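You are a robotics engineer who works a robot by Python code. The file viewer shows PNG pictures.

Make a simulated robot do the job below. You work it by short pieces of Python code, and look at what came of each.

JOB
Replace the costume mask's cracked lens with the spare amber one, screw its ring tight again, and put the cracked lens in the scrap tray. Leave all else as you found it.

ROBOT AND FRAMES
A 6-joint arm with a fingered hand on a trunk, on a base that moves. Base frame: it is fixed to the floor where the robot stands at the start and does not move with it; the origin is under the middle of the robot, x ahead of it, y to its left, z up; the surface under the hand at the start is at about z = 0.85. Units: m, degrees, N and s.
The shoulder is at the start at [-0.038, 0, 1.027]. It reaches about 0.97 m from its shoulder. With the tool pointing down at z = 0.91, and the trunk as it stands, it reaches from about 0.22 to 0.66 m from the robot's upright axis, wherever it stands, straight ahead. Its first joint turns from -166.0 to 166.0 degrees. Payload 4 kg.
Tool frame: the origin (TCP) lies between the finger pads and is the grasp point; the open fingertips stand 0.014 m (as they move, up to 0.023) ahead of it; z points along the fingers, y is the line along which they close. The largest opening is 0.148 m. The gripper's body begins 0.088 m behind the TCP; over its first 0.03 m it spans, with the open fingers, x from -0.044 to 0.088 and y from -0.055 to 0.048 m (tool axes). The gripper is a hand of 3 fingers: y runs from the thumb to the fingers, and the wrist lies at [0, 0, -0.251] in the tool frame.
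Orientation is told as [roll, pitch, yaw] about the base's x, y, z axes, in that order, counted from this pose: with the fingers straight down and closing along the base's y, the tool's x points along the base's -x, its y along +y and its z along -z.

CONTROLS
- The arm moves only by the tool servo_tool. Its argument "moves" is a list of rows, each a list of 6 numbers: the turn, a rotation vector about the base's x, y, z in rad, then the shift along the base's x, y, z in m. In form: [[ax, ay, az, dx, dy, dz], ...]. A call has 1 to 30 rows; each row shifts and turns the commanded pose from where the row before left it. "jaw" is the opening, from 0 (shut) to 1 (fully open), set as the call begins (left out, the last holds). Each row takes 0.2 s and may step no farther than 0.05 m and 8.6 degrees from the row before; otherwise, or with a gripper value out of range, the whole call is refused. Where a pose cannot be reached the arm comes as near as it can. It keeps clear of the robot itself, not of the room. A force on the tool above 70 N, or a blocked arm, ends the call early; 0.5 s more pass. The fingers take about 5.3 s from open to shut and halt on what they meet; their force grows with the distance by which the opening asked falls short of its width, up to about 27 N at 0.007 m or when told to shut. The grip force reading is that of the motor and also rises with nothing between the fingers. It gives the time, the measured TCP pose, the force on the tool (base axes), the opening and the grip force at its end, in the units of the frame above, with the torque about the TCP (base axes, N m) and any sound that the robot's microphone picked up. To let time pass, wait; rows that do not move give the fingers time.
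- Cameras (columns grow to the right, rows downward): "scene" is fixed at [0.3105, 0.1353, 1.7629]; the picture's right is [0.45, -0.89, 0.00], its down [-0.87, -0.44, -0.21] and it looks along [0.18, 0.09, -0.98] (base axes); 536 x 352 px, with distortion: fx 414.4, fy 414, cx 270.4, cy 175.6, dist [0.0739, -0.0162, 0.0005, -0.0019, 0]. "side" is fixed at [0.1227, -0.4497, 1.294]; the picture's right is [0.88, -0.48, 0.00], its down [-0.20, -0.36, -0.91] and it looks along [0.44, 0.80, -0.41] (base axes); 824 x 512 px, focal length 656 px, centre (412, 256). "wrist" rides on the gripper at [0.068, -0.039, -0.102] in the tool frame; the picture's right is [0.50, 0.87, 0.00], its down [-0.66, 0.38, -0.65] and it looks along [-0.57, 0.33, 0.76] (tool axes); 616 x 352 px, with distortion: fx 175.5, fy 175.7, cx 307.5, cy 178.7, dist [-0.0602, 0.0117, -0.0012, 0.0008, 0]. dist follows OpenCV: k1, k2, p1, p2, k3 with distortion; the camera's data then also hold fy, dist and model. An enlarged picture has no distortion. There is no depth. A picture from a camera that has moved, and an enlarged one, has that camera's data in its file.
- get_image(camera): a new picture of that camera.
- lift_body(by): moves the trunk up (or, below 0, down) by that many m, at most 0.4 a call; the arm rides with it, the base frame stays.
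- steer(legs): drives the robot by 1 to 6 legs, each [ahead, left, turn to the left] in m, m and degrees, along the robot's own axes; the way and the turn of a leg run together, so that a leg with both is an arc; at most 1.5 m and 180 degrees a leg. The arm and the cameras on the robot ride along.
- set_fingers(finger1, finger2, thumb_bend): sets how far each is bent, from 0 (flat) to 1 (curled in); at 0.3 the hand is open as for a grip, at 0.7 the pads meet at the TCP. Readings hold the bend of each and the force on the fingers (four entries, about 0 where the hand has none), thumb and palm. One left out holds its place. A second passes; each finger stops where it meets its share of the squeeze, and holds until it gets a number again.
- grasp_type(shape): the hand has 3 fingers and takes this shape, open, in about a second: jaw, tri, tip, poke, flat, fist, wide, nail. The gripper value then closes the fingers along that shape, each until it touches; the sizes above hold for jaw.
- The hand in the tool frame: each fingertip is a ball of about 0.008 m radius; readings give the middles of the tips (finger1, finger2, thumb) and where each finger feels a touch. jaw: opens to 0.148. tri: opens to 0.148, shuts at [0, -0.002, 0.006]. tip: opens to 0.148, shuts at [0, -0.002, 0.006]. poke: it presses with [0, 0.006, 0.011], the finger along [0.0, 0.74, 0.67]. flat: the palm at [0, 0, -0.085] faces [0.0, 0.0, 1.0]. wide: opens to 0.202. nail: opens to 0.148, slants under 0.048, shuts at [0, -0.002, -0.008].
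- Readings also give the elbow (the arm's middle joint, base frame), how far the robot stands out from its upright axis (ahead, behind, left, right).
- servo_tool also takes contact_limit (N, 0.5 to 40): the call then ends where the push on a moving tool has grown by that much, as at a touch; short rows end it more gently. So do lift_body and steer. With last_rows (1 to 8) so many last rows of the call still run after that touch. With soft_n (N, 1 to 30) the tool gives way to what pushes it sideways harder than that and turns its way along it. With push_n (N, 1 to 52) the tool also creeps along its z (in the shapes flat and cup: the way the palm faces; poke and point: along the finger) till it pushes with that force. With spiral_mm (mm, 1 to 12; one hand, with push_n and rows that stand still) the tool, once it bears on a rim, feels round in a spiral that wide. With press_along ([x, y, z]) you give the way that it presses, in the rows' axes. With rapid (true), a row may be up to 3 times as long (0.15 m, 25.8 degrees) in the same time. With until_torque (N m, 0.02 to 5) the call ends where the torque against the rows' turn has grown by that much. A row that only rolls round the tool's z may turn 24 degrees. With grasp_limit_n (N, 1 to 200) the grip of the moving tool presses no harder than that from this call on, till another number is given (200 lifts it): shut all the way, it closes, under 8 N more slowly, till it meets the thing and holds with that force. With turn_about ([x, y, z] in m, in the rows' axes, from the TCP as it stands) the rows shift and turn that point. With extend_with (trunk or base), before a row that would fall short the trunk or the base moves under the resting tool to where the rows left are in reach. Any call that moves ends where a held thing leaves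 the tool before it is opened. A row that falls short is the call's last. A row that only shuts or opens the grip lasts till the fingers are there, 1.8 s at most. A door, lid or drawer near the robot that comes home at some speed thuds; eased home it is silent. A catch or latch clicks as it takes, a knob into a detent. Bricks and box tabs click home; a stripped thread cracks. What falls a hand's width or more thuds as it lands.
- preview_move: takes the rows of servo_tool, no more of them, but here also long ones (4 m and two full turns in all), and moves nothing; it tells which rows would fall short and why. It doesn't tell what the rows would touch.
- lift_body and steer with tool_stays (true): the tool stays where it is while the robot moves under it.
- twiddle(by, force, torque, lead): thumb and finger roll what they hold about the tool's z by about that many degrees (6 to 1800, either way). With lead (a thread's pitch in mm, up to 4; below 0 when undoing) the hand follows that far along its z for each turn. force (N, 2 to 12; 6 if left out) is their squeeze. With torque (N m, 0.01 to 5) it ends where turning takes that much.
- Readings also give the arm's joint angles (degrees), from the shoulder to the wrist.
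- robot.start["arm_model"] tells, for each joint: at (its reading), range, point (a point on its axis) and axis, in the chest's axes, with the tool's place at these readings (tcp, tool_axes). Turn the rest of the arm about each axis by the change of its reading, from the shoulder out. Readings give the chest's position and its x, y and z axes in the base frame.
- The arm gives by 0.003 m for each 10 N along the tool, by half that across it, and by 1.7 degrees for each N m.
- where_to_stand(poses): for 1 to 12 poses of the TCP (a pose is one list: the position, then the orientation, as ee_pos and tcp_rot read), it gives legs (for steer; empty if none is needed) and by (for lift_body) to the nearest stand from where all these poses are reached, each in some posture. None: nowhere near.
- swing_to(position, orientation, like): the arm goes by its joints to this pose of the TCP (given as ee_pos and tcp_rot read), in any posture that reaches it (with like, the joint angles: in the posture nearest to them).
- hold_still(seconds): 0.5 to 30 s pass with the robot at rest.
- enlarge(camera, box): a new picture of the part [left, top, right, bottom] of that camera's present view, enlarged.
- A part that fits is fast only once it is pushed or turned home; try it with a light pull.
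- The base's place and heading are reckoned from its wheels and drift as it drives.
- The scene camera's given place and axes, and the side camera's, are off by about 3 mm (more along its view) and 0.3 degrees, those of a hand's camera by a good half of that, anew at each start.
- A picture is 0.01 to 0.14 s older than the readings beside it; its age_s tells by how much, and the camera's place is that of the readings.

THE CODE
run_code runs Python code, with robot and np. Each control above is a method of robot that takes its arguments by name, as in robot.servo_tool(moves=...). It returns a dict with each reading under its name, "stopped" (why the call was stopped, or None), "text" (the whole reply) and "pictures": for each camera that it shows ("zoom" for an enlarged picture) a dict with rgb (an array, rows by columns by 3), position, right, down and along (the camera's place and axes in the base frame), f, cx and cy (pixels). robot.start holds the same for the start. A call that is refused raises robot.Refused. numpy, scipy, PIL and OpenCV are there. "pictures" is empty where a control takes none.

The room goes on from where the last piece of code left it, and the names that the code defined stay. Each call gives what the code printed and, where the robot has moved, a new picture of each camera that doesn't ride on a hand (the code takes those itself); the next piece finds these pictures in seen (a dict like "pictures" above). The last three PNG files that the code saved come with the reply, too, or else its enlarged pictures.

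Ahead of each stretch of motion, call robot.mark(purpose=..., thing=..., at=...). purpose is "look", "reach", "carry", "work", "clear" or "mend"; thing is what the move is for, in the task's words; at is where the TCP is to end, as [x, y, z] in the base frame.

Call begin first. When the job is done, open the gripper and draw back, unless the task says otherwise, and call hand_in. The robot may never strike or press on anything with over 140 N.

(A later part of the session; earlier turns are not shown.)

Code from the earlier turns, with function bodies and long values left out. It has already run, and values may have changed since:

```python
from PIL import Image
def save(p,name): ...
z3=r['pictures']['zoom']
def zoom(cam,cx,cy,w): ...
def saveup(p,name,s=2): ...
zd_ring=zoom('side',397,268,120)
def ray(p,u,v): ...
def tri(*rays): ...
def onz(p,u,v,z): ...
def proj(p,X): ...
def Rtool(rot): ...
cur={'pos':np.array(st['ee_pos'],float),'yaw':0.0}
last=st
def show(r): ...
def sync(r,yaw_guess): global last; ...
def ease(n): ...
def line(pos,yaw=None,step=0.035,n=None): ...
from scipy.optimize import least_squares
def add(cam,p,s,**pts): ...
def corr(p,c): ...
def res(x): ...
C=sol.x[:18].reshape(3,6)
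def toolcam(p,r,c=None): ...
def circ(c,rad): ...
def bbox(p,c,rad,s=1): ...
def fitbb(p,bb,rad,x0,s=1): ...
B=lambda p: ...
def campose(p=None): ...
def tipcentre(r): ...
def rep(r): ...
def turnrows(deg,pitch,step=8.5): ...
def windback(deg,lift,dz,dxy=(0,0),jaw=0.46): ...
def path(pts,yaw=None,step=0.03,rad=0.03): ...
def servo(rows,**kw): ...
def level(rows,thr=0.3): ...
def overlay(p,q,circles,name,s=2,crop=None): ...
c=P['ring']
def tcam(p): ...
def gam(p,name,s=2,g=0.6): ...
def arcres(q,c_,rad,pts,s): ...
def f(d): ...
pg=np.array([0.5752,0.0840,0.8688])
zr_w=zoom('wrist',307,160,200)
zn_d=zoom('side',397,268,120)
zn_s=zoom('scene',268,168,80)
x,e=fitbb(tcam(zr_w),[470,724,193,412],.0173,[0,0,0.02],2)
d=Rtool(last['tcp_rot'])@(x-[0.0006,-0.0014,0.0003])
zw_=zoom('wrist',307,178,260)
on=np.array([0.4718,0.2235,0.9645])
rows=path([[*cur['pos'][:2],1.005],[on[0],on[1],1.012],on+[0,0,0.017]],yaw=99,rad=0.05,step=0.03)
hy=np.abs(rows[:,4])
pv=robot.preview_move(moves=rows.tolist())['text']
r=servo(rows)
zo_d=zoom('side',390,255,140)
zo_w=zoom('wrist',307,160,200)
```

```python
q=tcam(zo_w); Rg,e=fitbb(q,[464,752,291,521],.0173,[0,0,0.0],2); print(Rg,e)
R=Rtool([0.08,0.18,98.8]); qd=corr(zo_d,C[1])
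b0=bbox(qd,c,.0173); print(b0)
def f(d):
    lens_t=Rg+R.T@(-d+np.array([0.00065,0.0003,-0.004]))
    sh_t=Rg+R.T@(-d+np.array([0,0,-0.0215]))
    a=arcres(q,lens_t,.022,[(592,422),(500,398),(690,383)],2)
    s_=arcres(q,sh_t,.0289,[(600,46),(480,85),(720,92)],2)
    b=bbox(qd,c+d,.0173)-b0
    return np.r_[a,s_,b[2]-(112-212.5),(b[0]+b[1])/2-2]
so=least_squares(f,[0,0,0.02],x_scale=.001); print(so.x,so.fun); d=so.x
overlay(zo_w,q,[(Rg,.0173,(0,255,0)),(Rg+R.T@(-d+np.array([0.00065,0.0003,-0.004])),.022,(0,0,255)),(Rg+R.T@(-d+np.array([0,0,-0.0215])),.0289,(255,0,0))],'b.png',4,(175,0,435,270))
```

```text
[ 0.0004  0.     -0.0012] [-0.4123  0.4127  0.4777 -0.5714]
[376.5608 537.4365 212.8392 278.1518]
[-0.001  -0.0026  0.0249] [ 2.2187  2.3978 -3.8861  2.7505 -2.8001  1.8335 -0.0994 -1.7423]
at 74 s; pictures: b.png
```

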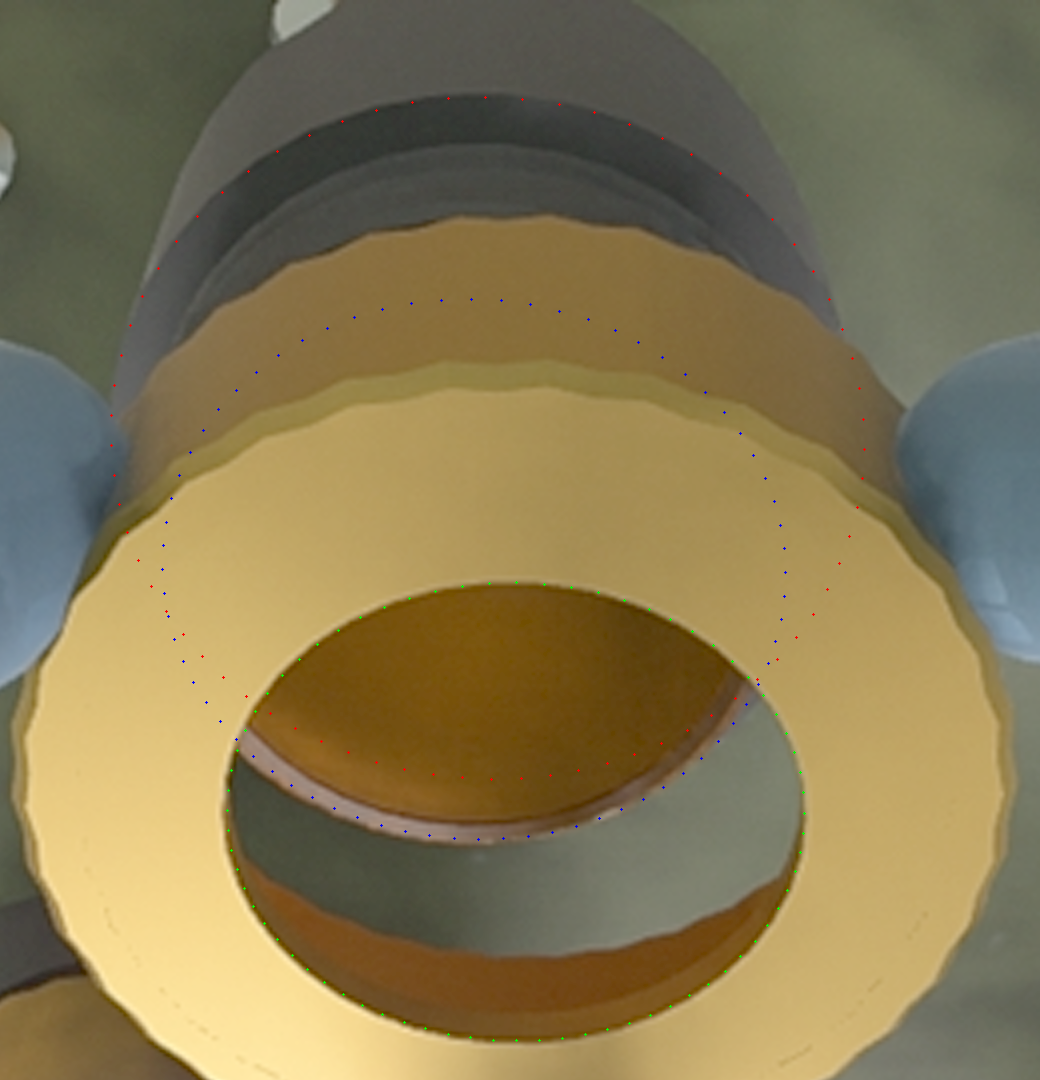

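```python
rows=np.array(line(cur['pos']+[0,0,-0.0245],step=0.003)); rows[:3,3]+=0.0008/3; rows[:3,4]+=0.0022/3
r=servo(rows,contact_limit=3); rep(r)
zo_d=zoom('side',390,255,140); save(zo_d,'a.png')
zo_w=zoom('wrist',307,160,200); gam(zo_w,'b.png')
```

```text
t 77.2 pos [0.4708, 0.224, 0.9601] rot [0.0, 0.1, 98.7] F [-0.2, -0.5, 0.4] T [0.04, -0.04, -0.01] w 0.0528 g 14.9 stop stopped in row 11: the force on the tool changed by as much as was asked; the commanded pose now lies on the row's line, as far along as the tool got
  ff [14.1, 13.6, 0.0, 0.0, 13.6, 0.1] tips [[0.0303, 0.0167, 0.007], [-0.0292, 0.0171, 0.0058], [-0.0004, -0.0335, 0.0061]] touch [[0.0254, 0.0145, 0.0058], [-0.0249, 0.0157, 0.0055], [0.0, -0.0277, 0.0064]]
  cam [0.4722 0.2241 0.9618] [ 0.0078  0.1321 98.7023] tipc [0.0004 0.0005] 0.033984279157010966 [-0.0004 -0.0005  0.    ]
   joints allow a turn about the tool's z of: [330.0, -10.0]
   stopped in row 11: the force on the tool changed by as much as was asked; the commanded pose now lies on the row's line, as far along as the tool got
at 77 s; pictures: scene, side, a.png, b.png
```

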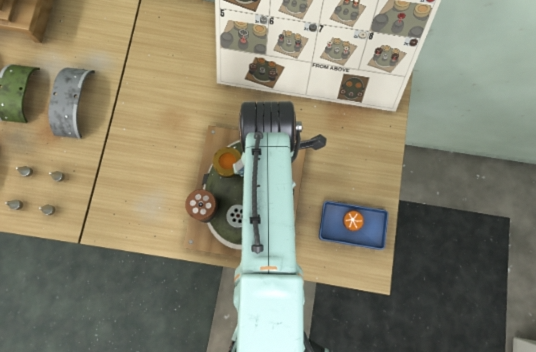

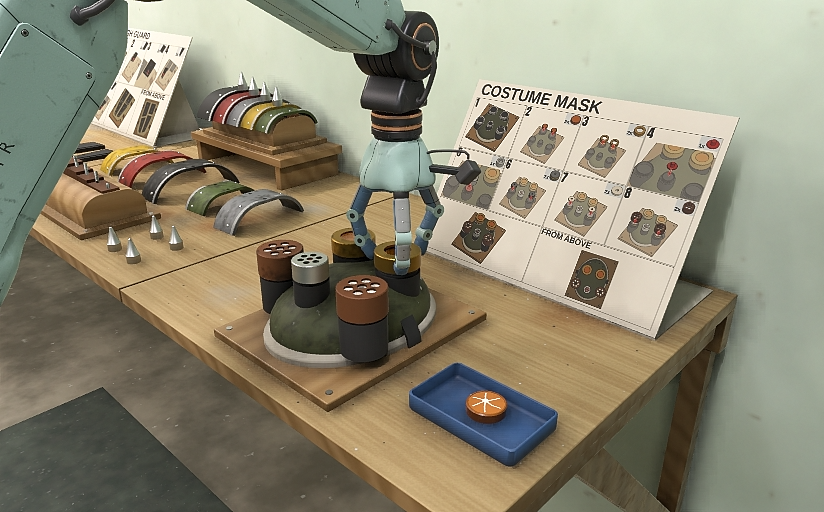

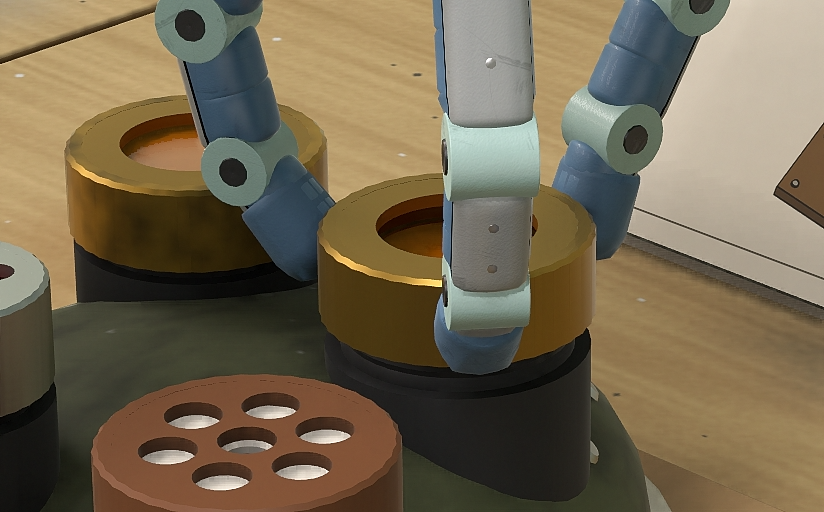

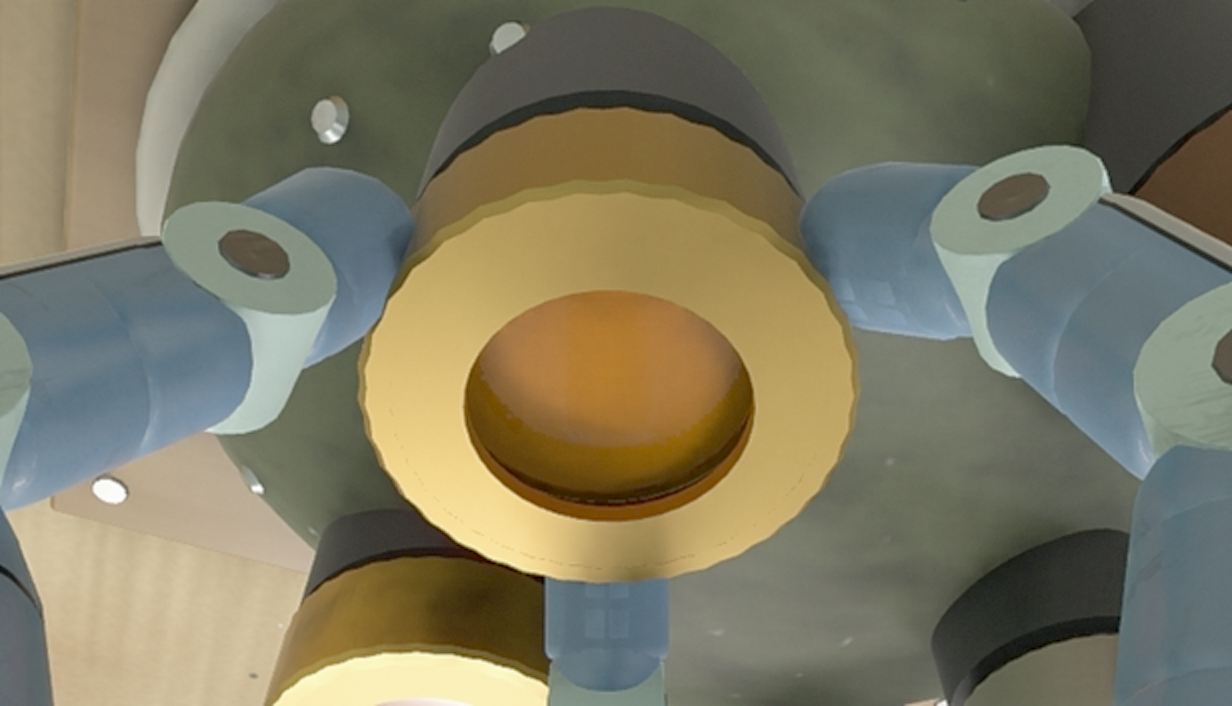

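```python
robot.mark(purpose='work',thing="screw the ring tight",at=[0.471,0.224,0.958])
r=servo(turnrows(-321,0.003,step=15),push_n=3,until_torque=0.45); rep(r)
zo_d=zoom('side',390,255,140); save(zo_d,'a.png')
zw_=zoom('wrist',307,178,260); saveup(zw_,'b.png')
```

```text
t 82.6 pos [0.4728, 0.2254, 0.9576] rot [0.1, -0.2, 137.6] F [-2.9, -0.8, 2.2] T [-0.03, 0.0, 0.01] w 0.0534 g 17.3 stop None
  ff [16.9, 16.8, 0.1, 0.0, 15.2, 0.0] tips [[0.0303, 0.0167, 0.007], [-0.0289, 0.0161, 0.0052], [-0.0002, -0.0327, 0.0048]] touch [[0.0243, 0.0144, 0.006], [-0.0251, 0.0151, 0.005], [-0.0004, -0.0273, 0.0051]]
  cam [0.4718 0.2239 0.9585] [  0.0624  -0.1318 137.5019] tipc [0.0009 0.0008] 0.03347869978058505 [ 0.0001 -0.0011 -0.    ]
   joints allow a turn about the tool's z of: [10.0, -330.0]
at 83 s; pictures: scene, side, a.png, b.png
```

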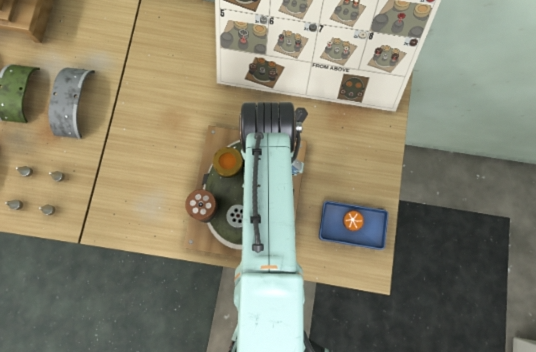

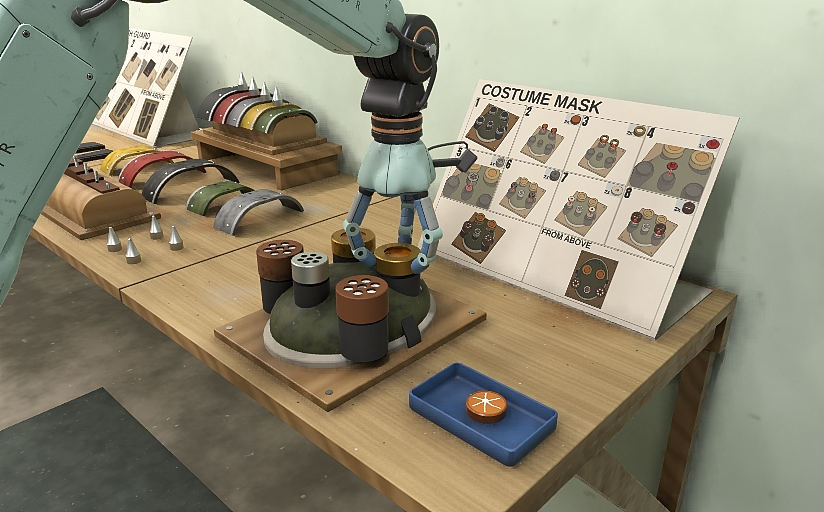

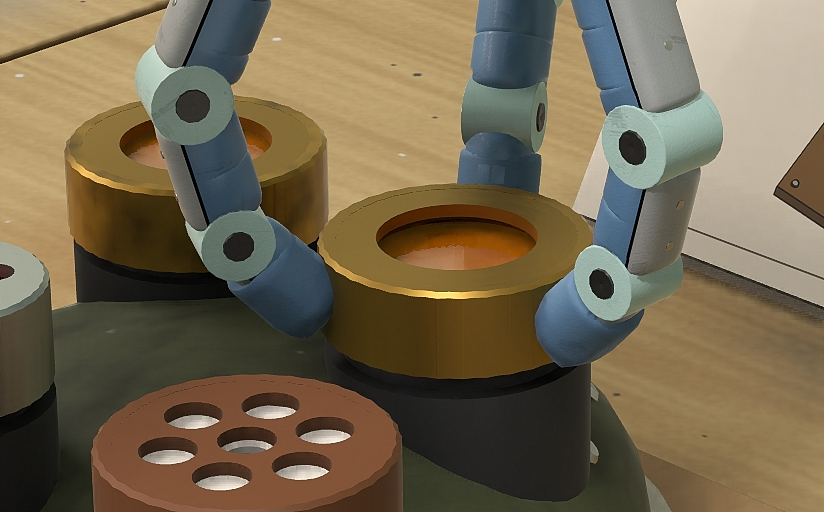

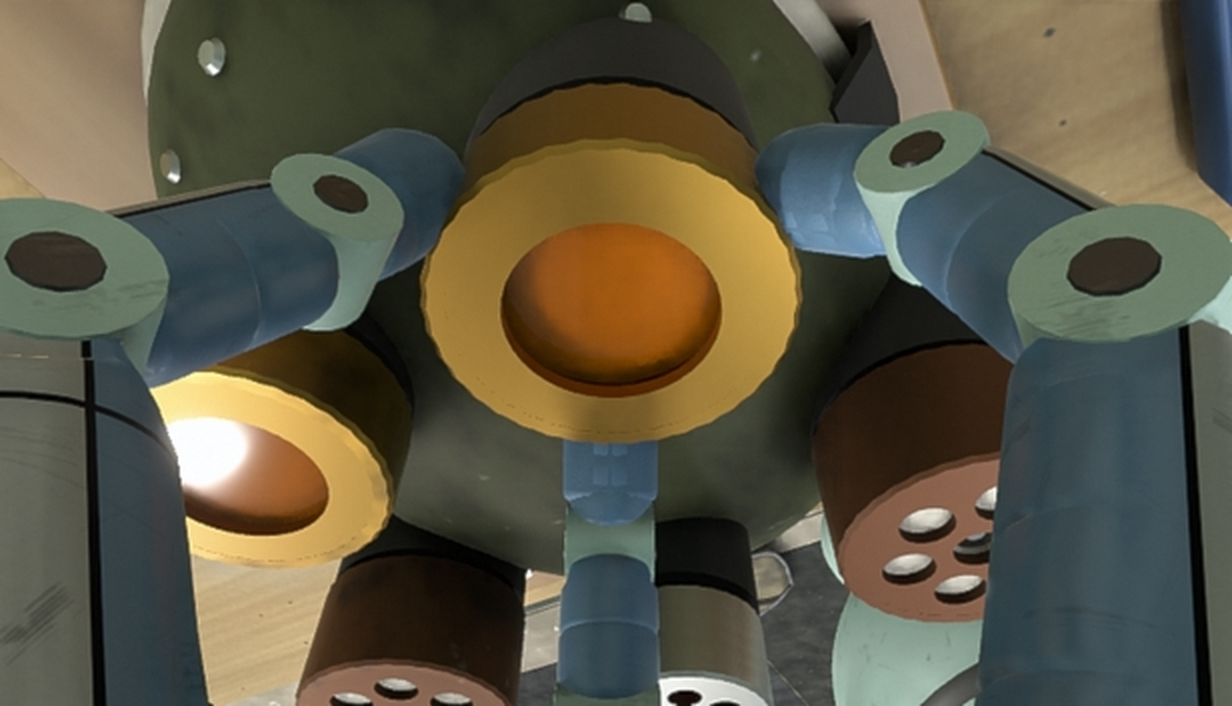

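```python
r=windback(254,0.011,0.003,dxy=(-0.0008,-0.0005)); rep(r)
zo_d=zoom('side',390,255,140); save(zo_d,'a.png')
zw_=zoom('wrist',307,178,260); saveup(zw_,'b.png')
```

```text
t 87.3 pos [0.472, 0.2266, 0.9578] rot [0.1, 0.2, 31.9] F [-0.1, -0.2, 0.1] T [-0.02, -0.04, -0.01] w 0.0686 g 0.1 stop None
  ff [0.1, 0.1, 0.0, 0.1, 0.0, 0.0] tips [[0.0358, 0.0214, 0.0058], [-0.0361, 0.0217, 0.006], [-0.0005, -0.0415, 0.0055]] touch None
  cam [0.4719 0.2234 0.959 ] [ 0.099   0.2978 31.8377] tipc [-0.0002  0.0003] 0.04177454508645622 [ 0.0001  0.0004 -0.    ]
   joints allow a turn about the tool's z of: [260.0, -70.0]
at 87 s; pictures: scene, side, a.png, b.png
```

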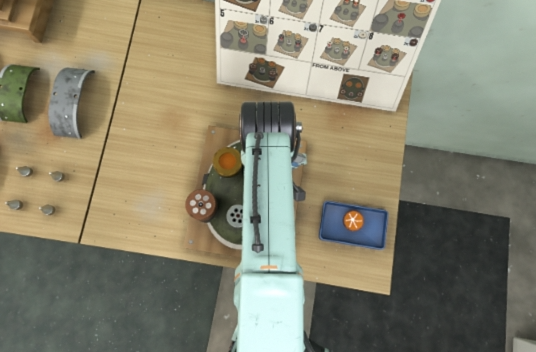

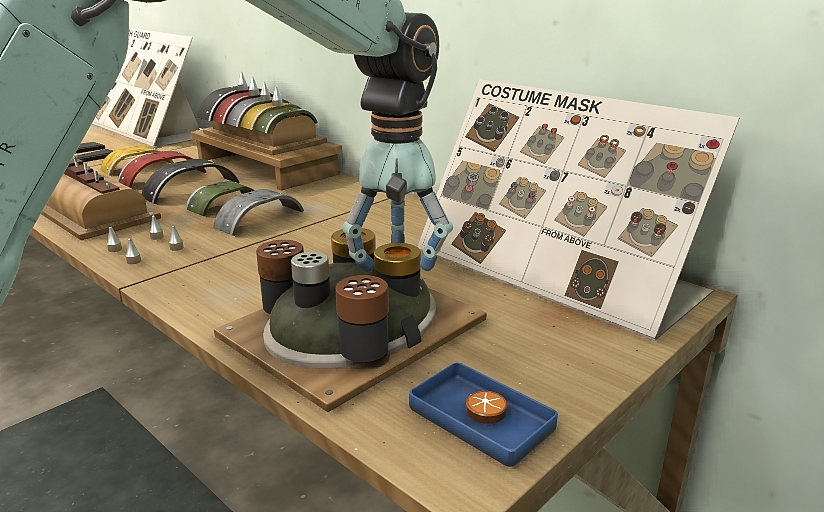

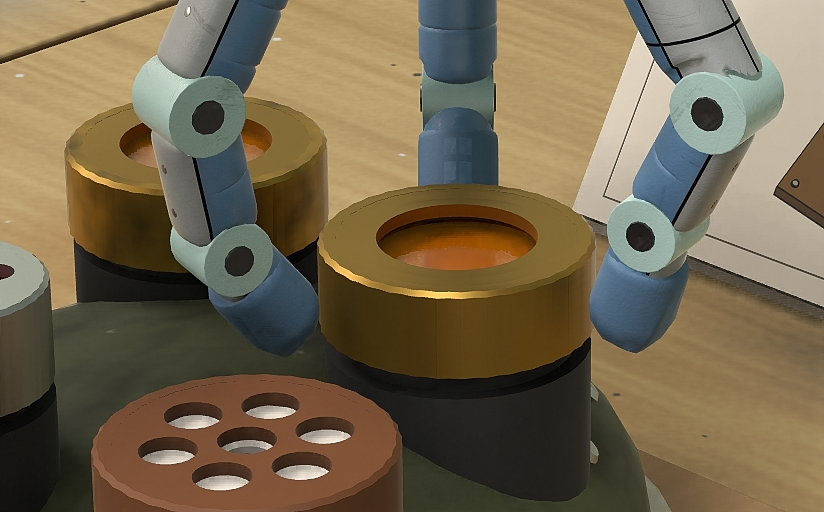

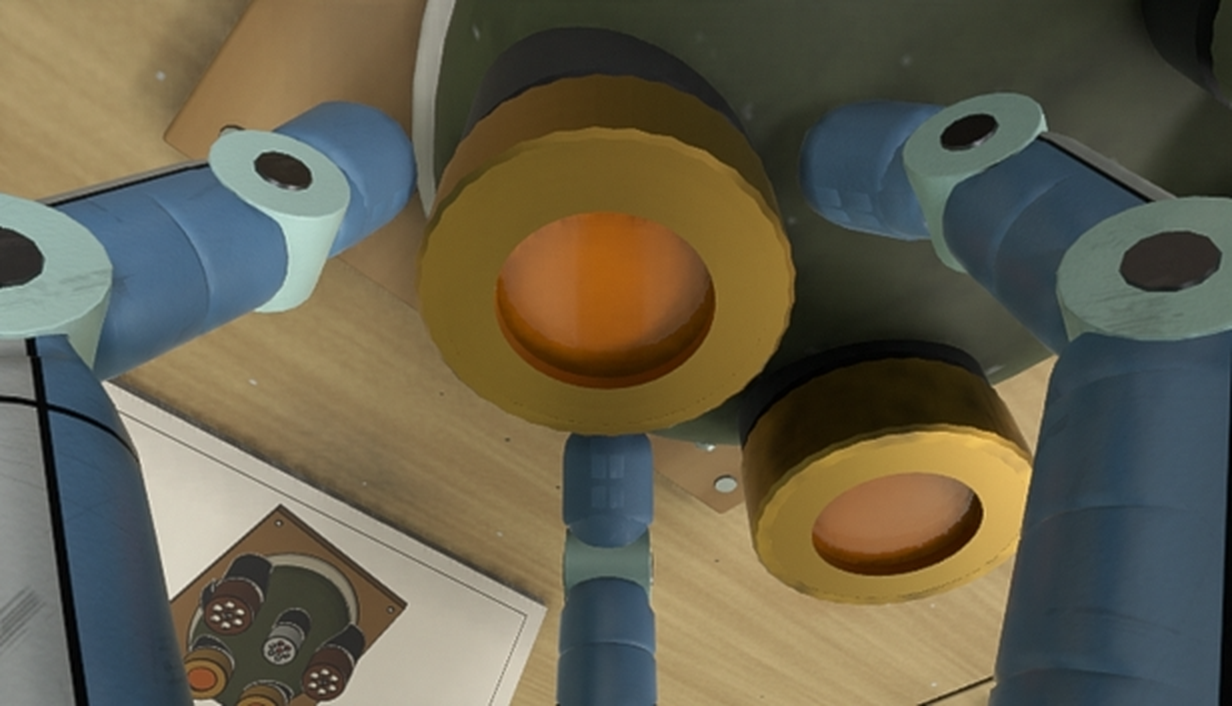

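```python
x,e=fitbb(tcam(zw_),[497,716,211,388],.0173,[0,0,0],2); d=Rtool(last['tcp_rot'])@(x-[0.0006,-0.0012,0.0005]); print(x,d)
r=servo([[0,0,0,d[0],d[1],d[2]+0.001]],jaw=0.435); show(r)
r=servo([[0]*6],jaw=0.30); rep(r)
rows=np.array([[0,0,np.radians(-a),0,0,-0.003*a/360] for a in [5,10]+[15]*10+[11,8,6,4,4]+[3]*13])
print(np.degrees(rows[:,2].sum()))
r=servo(rows,push_n=3,until_torque=0.4); rep(r)
zo_d=zoom('side',390,255,140); save(zo_d,'a.png')
zw_=zoom('wrist',307,178,260); saveup(zw_,'b.png')
```

```text
[ 0.0012 -0.0012 -0.0007] [-0.0005 -0.0003  0.0012]
t 88.0 pos [0.4703, 0.2242, 0.9614] rot [0.0, 0.1, 31.7] F [0.2, 0.1, -0.1] T [0.01, 0.03, 0.01] w 0.0616 g 0.1 stop None
t 89.7 pos [0.4706, 0.2247, 0.9602] rot [0.1, 0.2, 31.7] F [0.6, -0.8, -1.0] T [0.01, 0.01, -0.05] w 0.0541 g 27.0 stop None
  ff [22.9, 23.1, 0.1, 0.0, 24.1, 0.1] tips [[0.0287, 0.0167, 0.0058], [-0.0298, 0.0184, 0.005], [0.0004, -0.0337, 0.0054]] touch [[0.0259, 0.0133, 0.0059], [-0.0249, 0.0154, 0.0044], [-0.0014, -0.0307, 0.0042]]
  cam [0.4721 0.2235 0.9614] [ 0.1615  0.2964 31.6932] tipc [-0.0011  0.0003] 0.03399192589622223 [ 0.0008  0.0008 -0.    ]
   mean force: [0.22, -0.5, 0.08]
   joints allow a turn about the tool's z of: [260.0, -70.0]
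-237.00000000000003
t 96.1 pos [0.4707, 0.225, 0.9573] rot [0.1, 0.2, 155.1] F [1.6, -1.9, 2.3] T [-0.03, 0.02, 0.2] w 0.0541 g 26.7 stop None
  ff [24.5, 23.5, 0.0, 0.0, 25.4, 0.0] tips [[0.0297, 0.0177, 0.005], [-0.0298, 0.0184, 0.005], [0.0004, -0.0337, 0.0054]] touch [[0.0257, 0.0142, 0.0043], [-0.025, 0.0159, 0.0049], [-0.0007, -0.0298, 0.0043]]
  cam [0.4716 0.2225 0.9582] [  0.0948   0.2851 155.0936] tipc [-0.0003  0.0007] 0.03442999191951672 [-0.0005 -0.0005  0.    ]
   joints allow a turn about the tool's z of: [30.0, -310.0]
at 96 s; pictures: scene, side, a.png, b.png
```

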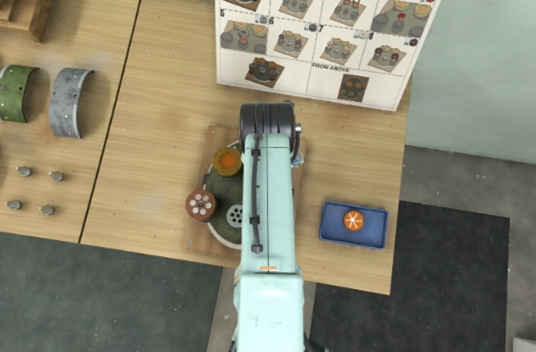

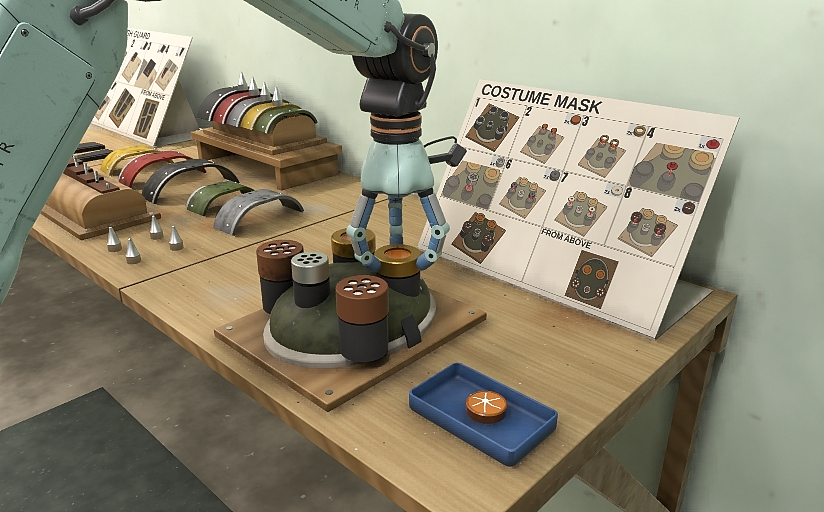

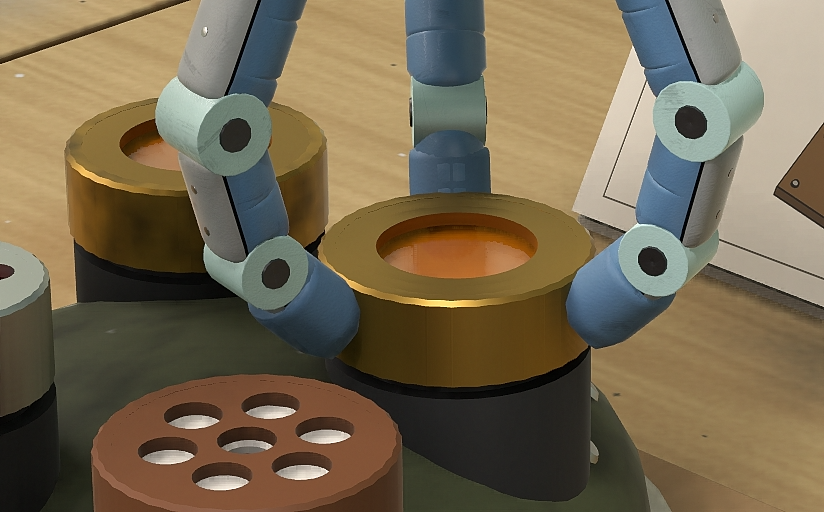

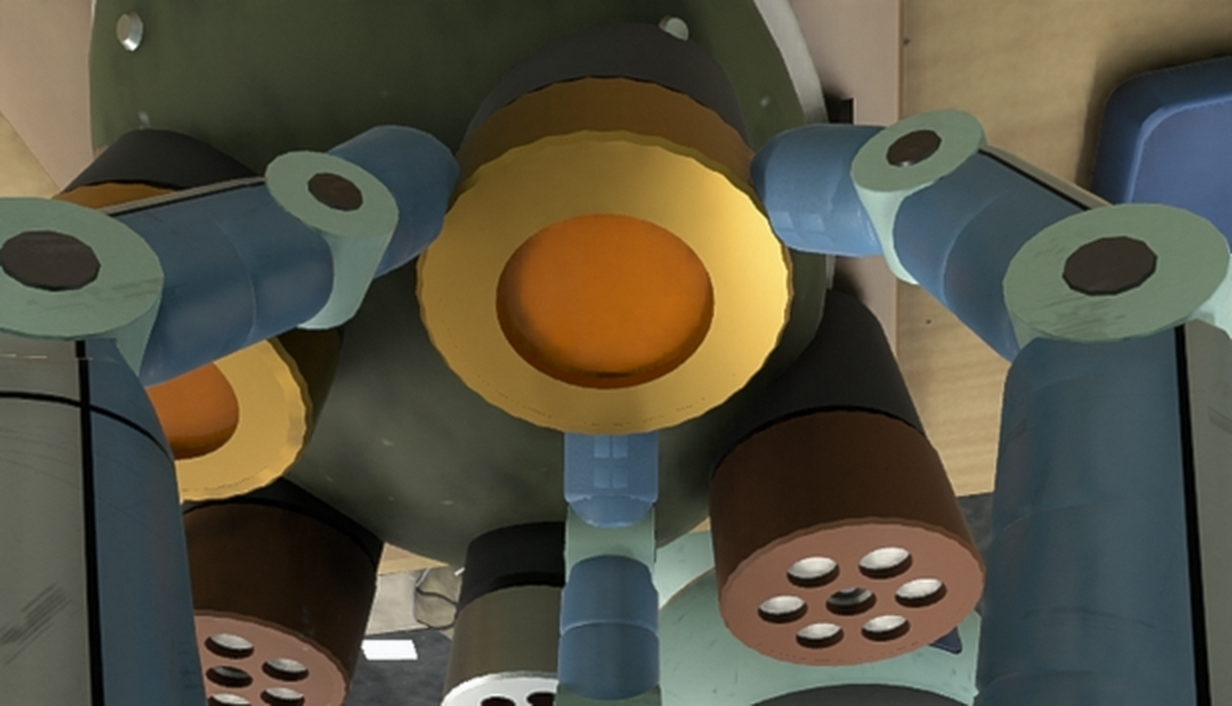

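```python
from scipy import ndimage as ndi
def edgepos(p,x0,x1,y0,y1):
    im=p['rgb'].astype(float); g=im[...,1]
    out=[]
    for x in range(x0,x1):
        d=np.abs(np.diff(ndi.gaussian_filter1d(g[y0:y1,x],0.8))); i=int(np.argmax(d[1:-1]))+1
        out.append(y0+i+0.5+0.5*(d[i-1]-d[i+1])/(d[i-1]-2*d[i]+d[i+1]))
    return np.median(out)
def height():
    z=zoom('side',397,268,120)
    for nm,b in (('hole far',(400,432,110,122)),('hole near',(405,440,187,199)),('bottom',(395,440,313,326)),('other eye',(95,130,62,75))):
        print(nm,round(edgepos(zd_ring,*b),2),round(edgepos(z,*b),2))
    return z
save(height(),'a.png')
```

```text
hole far 115.44 115.57
hole near 191.92 192.57
bottom 319.13 319.19
other eye 66.79 66.34
at 96 s; pictures: a.png
```

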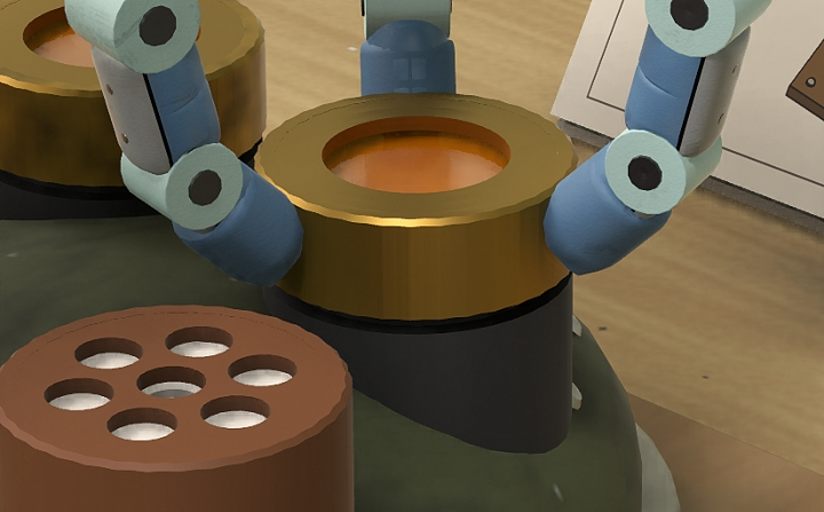

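```python
r=servo([[0,0,np.radians(-1.0),0,0,0]]*14,until_torque=0.3); rep(r)
save(height(),'a.png')
```

```text
t 99.8 pos [0.4706, 0.2249, 0.9572] rot [-0.1, 0.4, 146.6] F [0.9, 0.0, 0.6] T [-0.01, -0.02, 0.42] w 0.0541 g 27.3 stop stopped in row 11: the torque grew by the amount asked; the commanded pose is now the measured one
  ff [23.5, 23.1, 0.0, 0.0, 25.0, 0.0] tips [[0.0297, 0.0177, 0.005], [-0.0296, 0.0167, 0.0056], [0.0004, -0.0337, 0.0054]] touch [[0.0269, 0.0149, 0.0047], [-0.0251, 0.0159, 0.0054], [-0.0013, -0.0299, 0.0051]]
  cam [0.4712 0.2236 0.9594] [  0.0129   0.4133 146.6238] tipc [0.0003 0.0004] 0.03408904762845158 [ 0.0001 -0.0005  0.    ]
   joints allow a turn about the tool's z of: [20.0, -320.0]
   stopped in row 11: the torque grew by the amount asked; the commanded pose is now the measured one
hole far 115.44 115.85
hole near 191.92 192.7
bottom 319.13 319.56
other eye 66.79 71.51
at 100 s; pictures: scene, side, a.png
```

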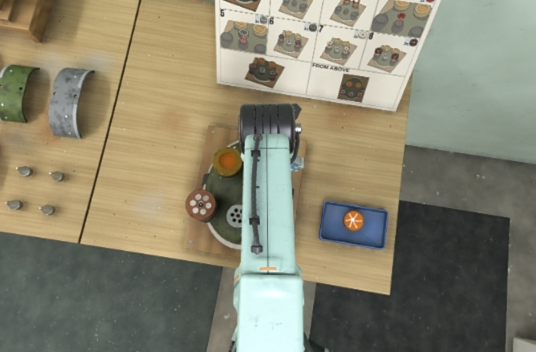

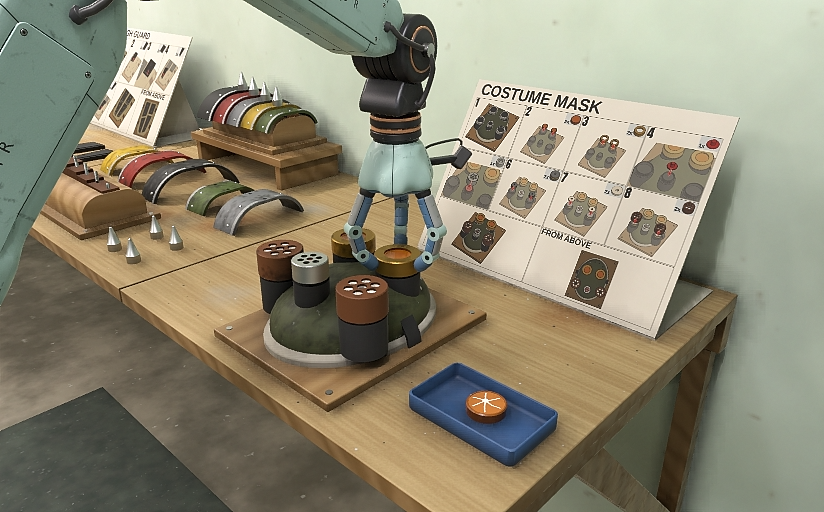

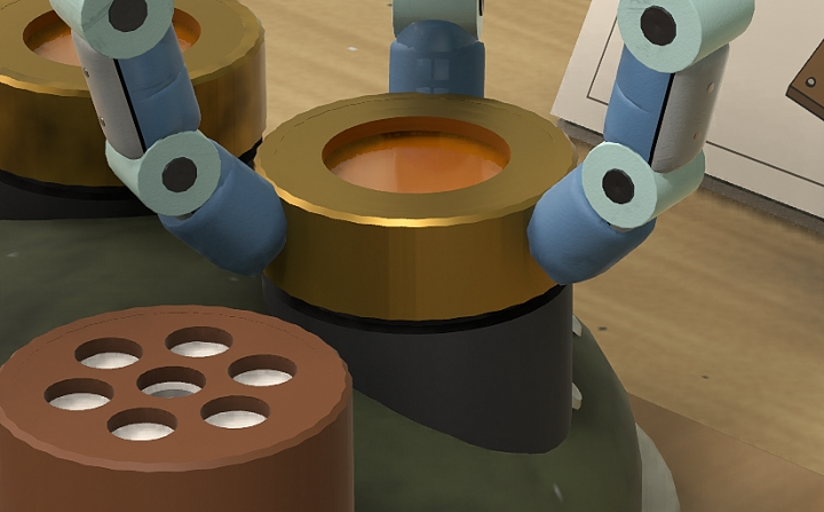

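```python
home=np.array([0.36,0.08,1.13])
robot.mark(purpose='clear',thing="the ring",at=home.tolist())
rows=np.r_[np.zeros((3,6)),path([[*cur['pos'][:2],1.06],home],rad=0.05,step=0.03)]
pv=robot.preview_move(moves=rows.tolist())['text']; assert pv.startswith('every row'),pv
r=servo(rows,jaw=0.55); rep(r)
save(height(),'a.png')
z1b=robot.enlarge(camera='side',box=[230,210,580,470])['pictures']['zoom']; save(z1b,'b.png')
z3b=robot.enlarge(camera='scene',box=[150,120,320,260])['pictures']['zoom']
Image.fromarray(np.hstack([z3['rgb'],z3b['rgb']])).save('c.png')
```

```text
t 104.8 pos [0.3602, 0.0797, 1.1285] rot [0.0, 0.4, 146.0] F [0.7, -0.4, -0.4] T [0.0, -0.03, 0.01] w 0.0814 g 0.0 stop None
  ff [0.0, 0.0, 0.0, 0.0, 0.0, 0.0] tips [[0.0423, 0.0247, 0.0061], [-0.0413, 0.0237, 0.006], [-0.0009, -0.0488, 0.0064]] touch None
  cam [0.3596 0.0788 1.13  ] [ -0.0124   0.3913 145.9529] tipc [ 0.0008 -0.0003] 0.048479646540150675 [ 0.0009 -0.0002  0.    ]
   joints allow a turn about the tool's z of: [30.0, -310.0]
hole far 115.44 115.45
hole near 191.92 192.45
bottom 319.13 319.13
other eye 66.79 66.76
at 105 s; pictures: scene, side, a.png, b.png, c.png
```

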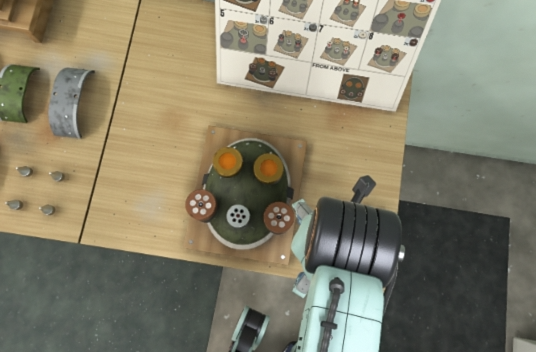

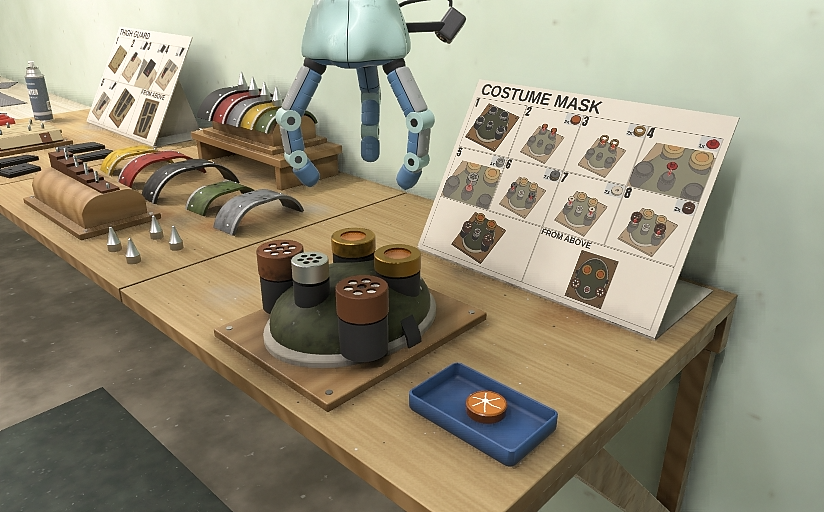

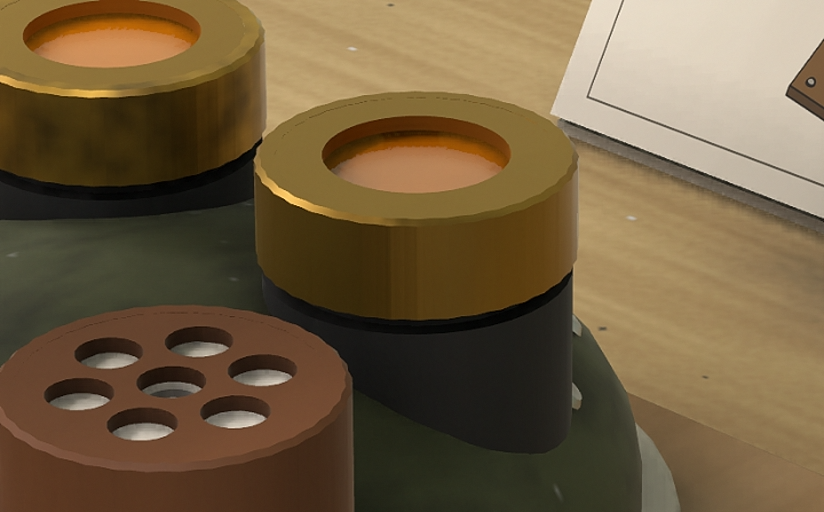

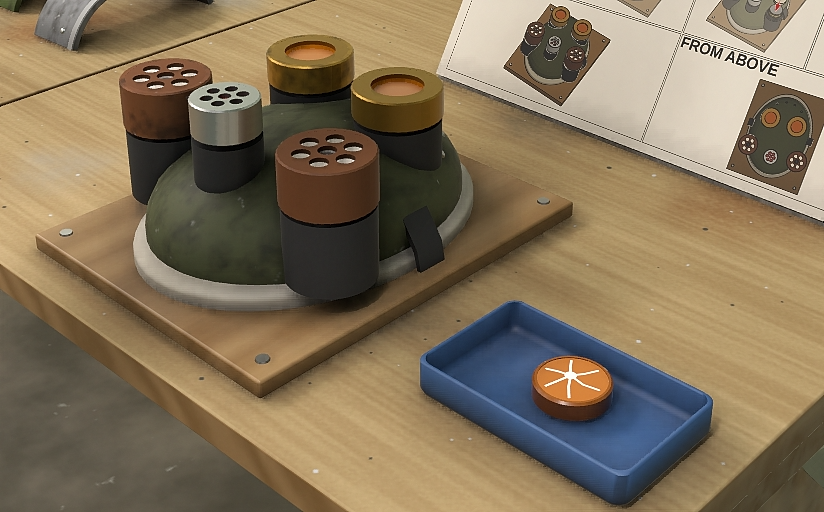

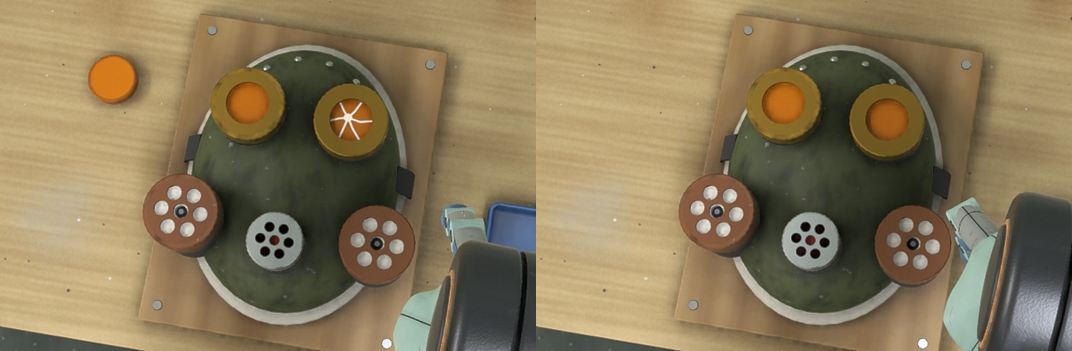

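Request:
hand_in()

```text
Handed in.
```

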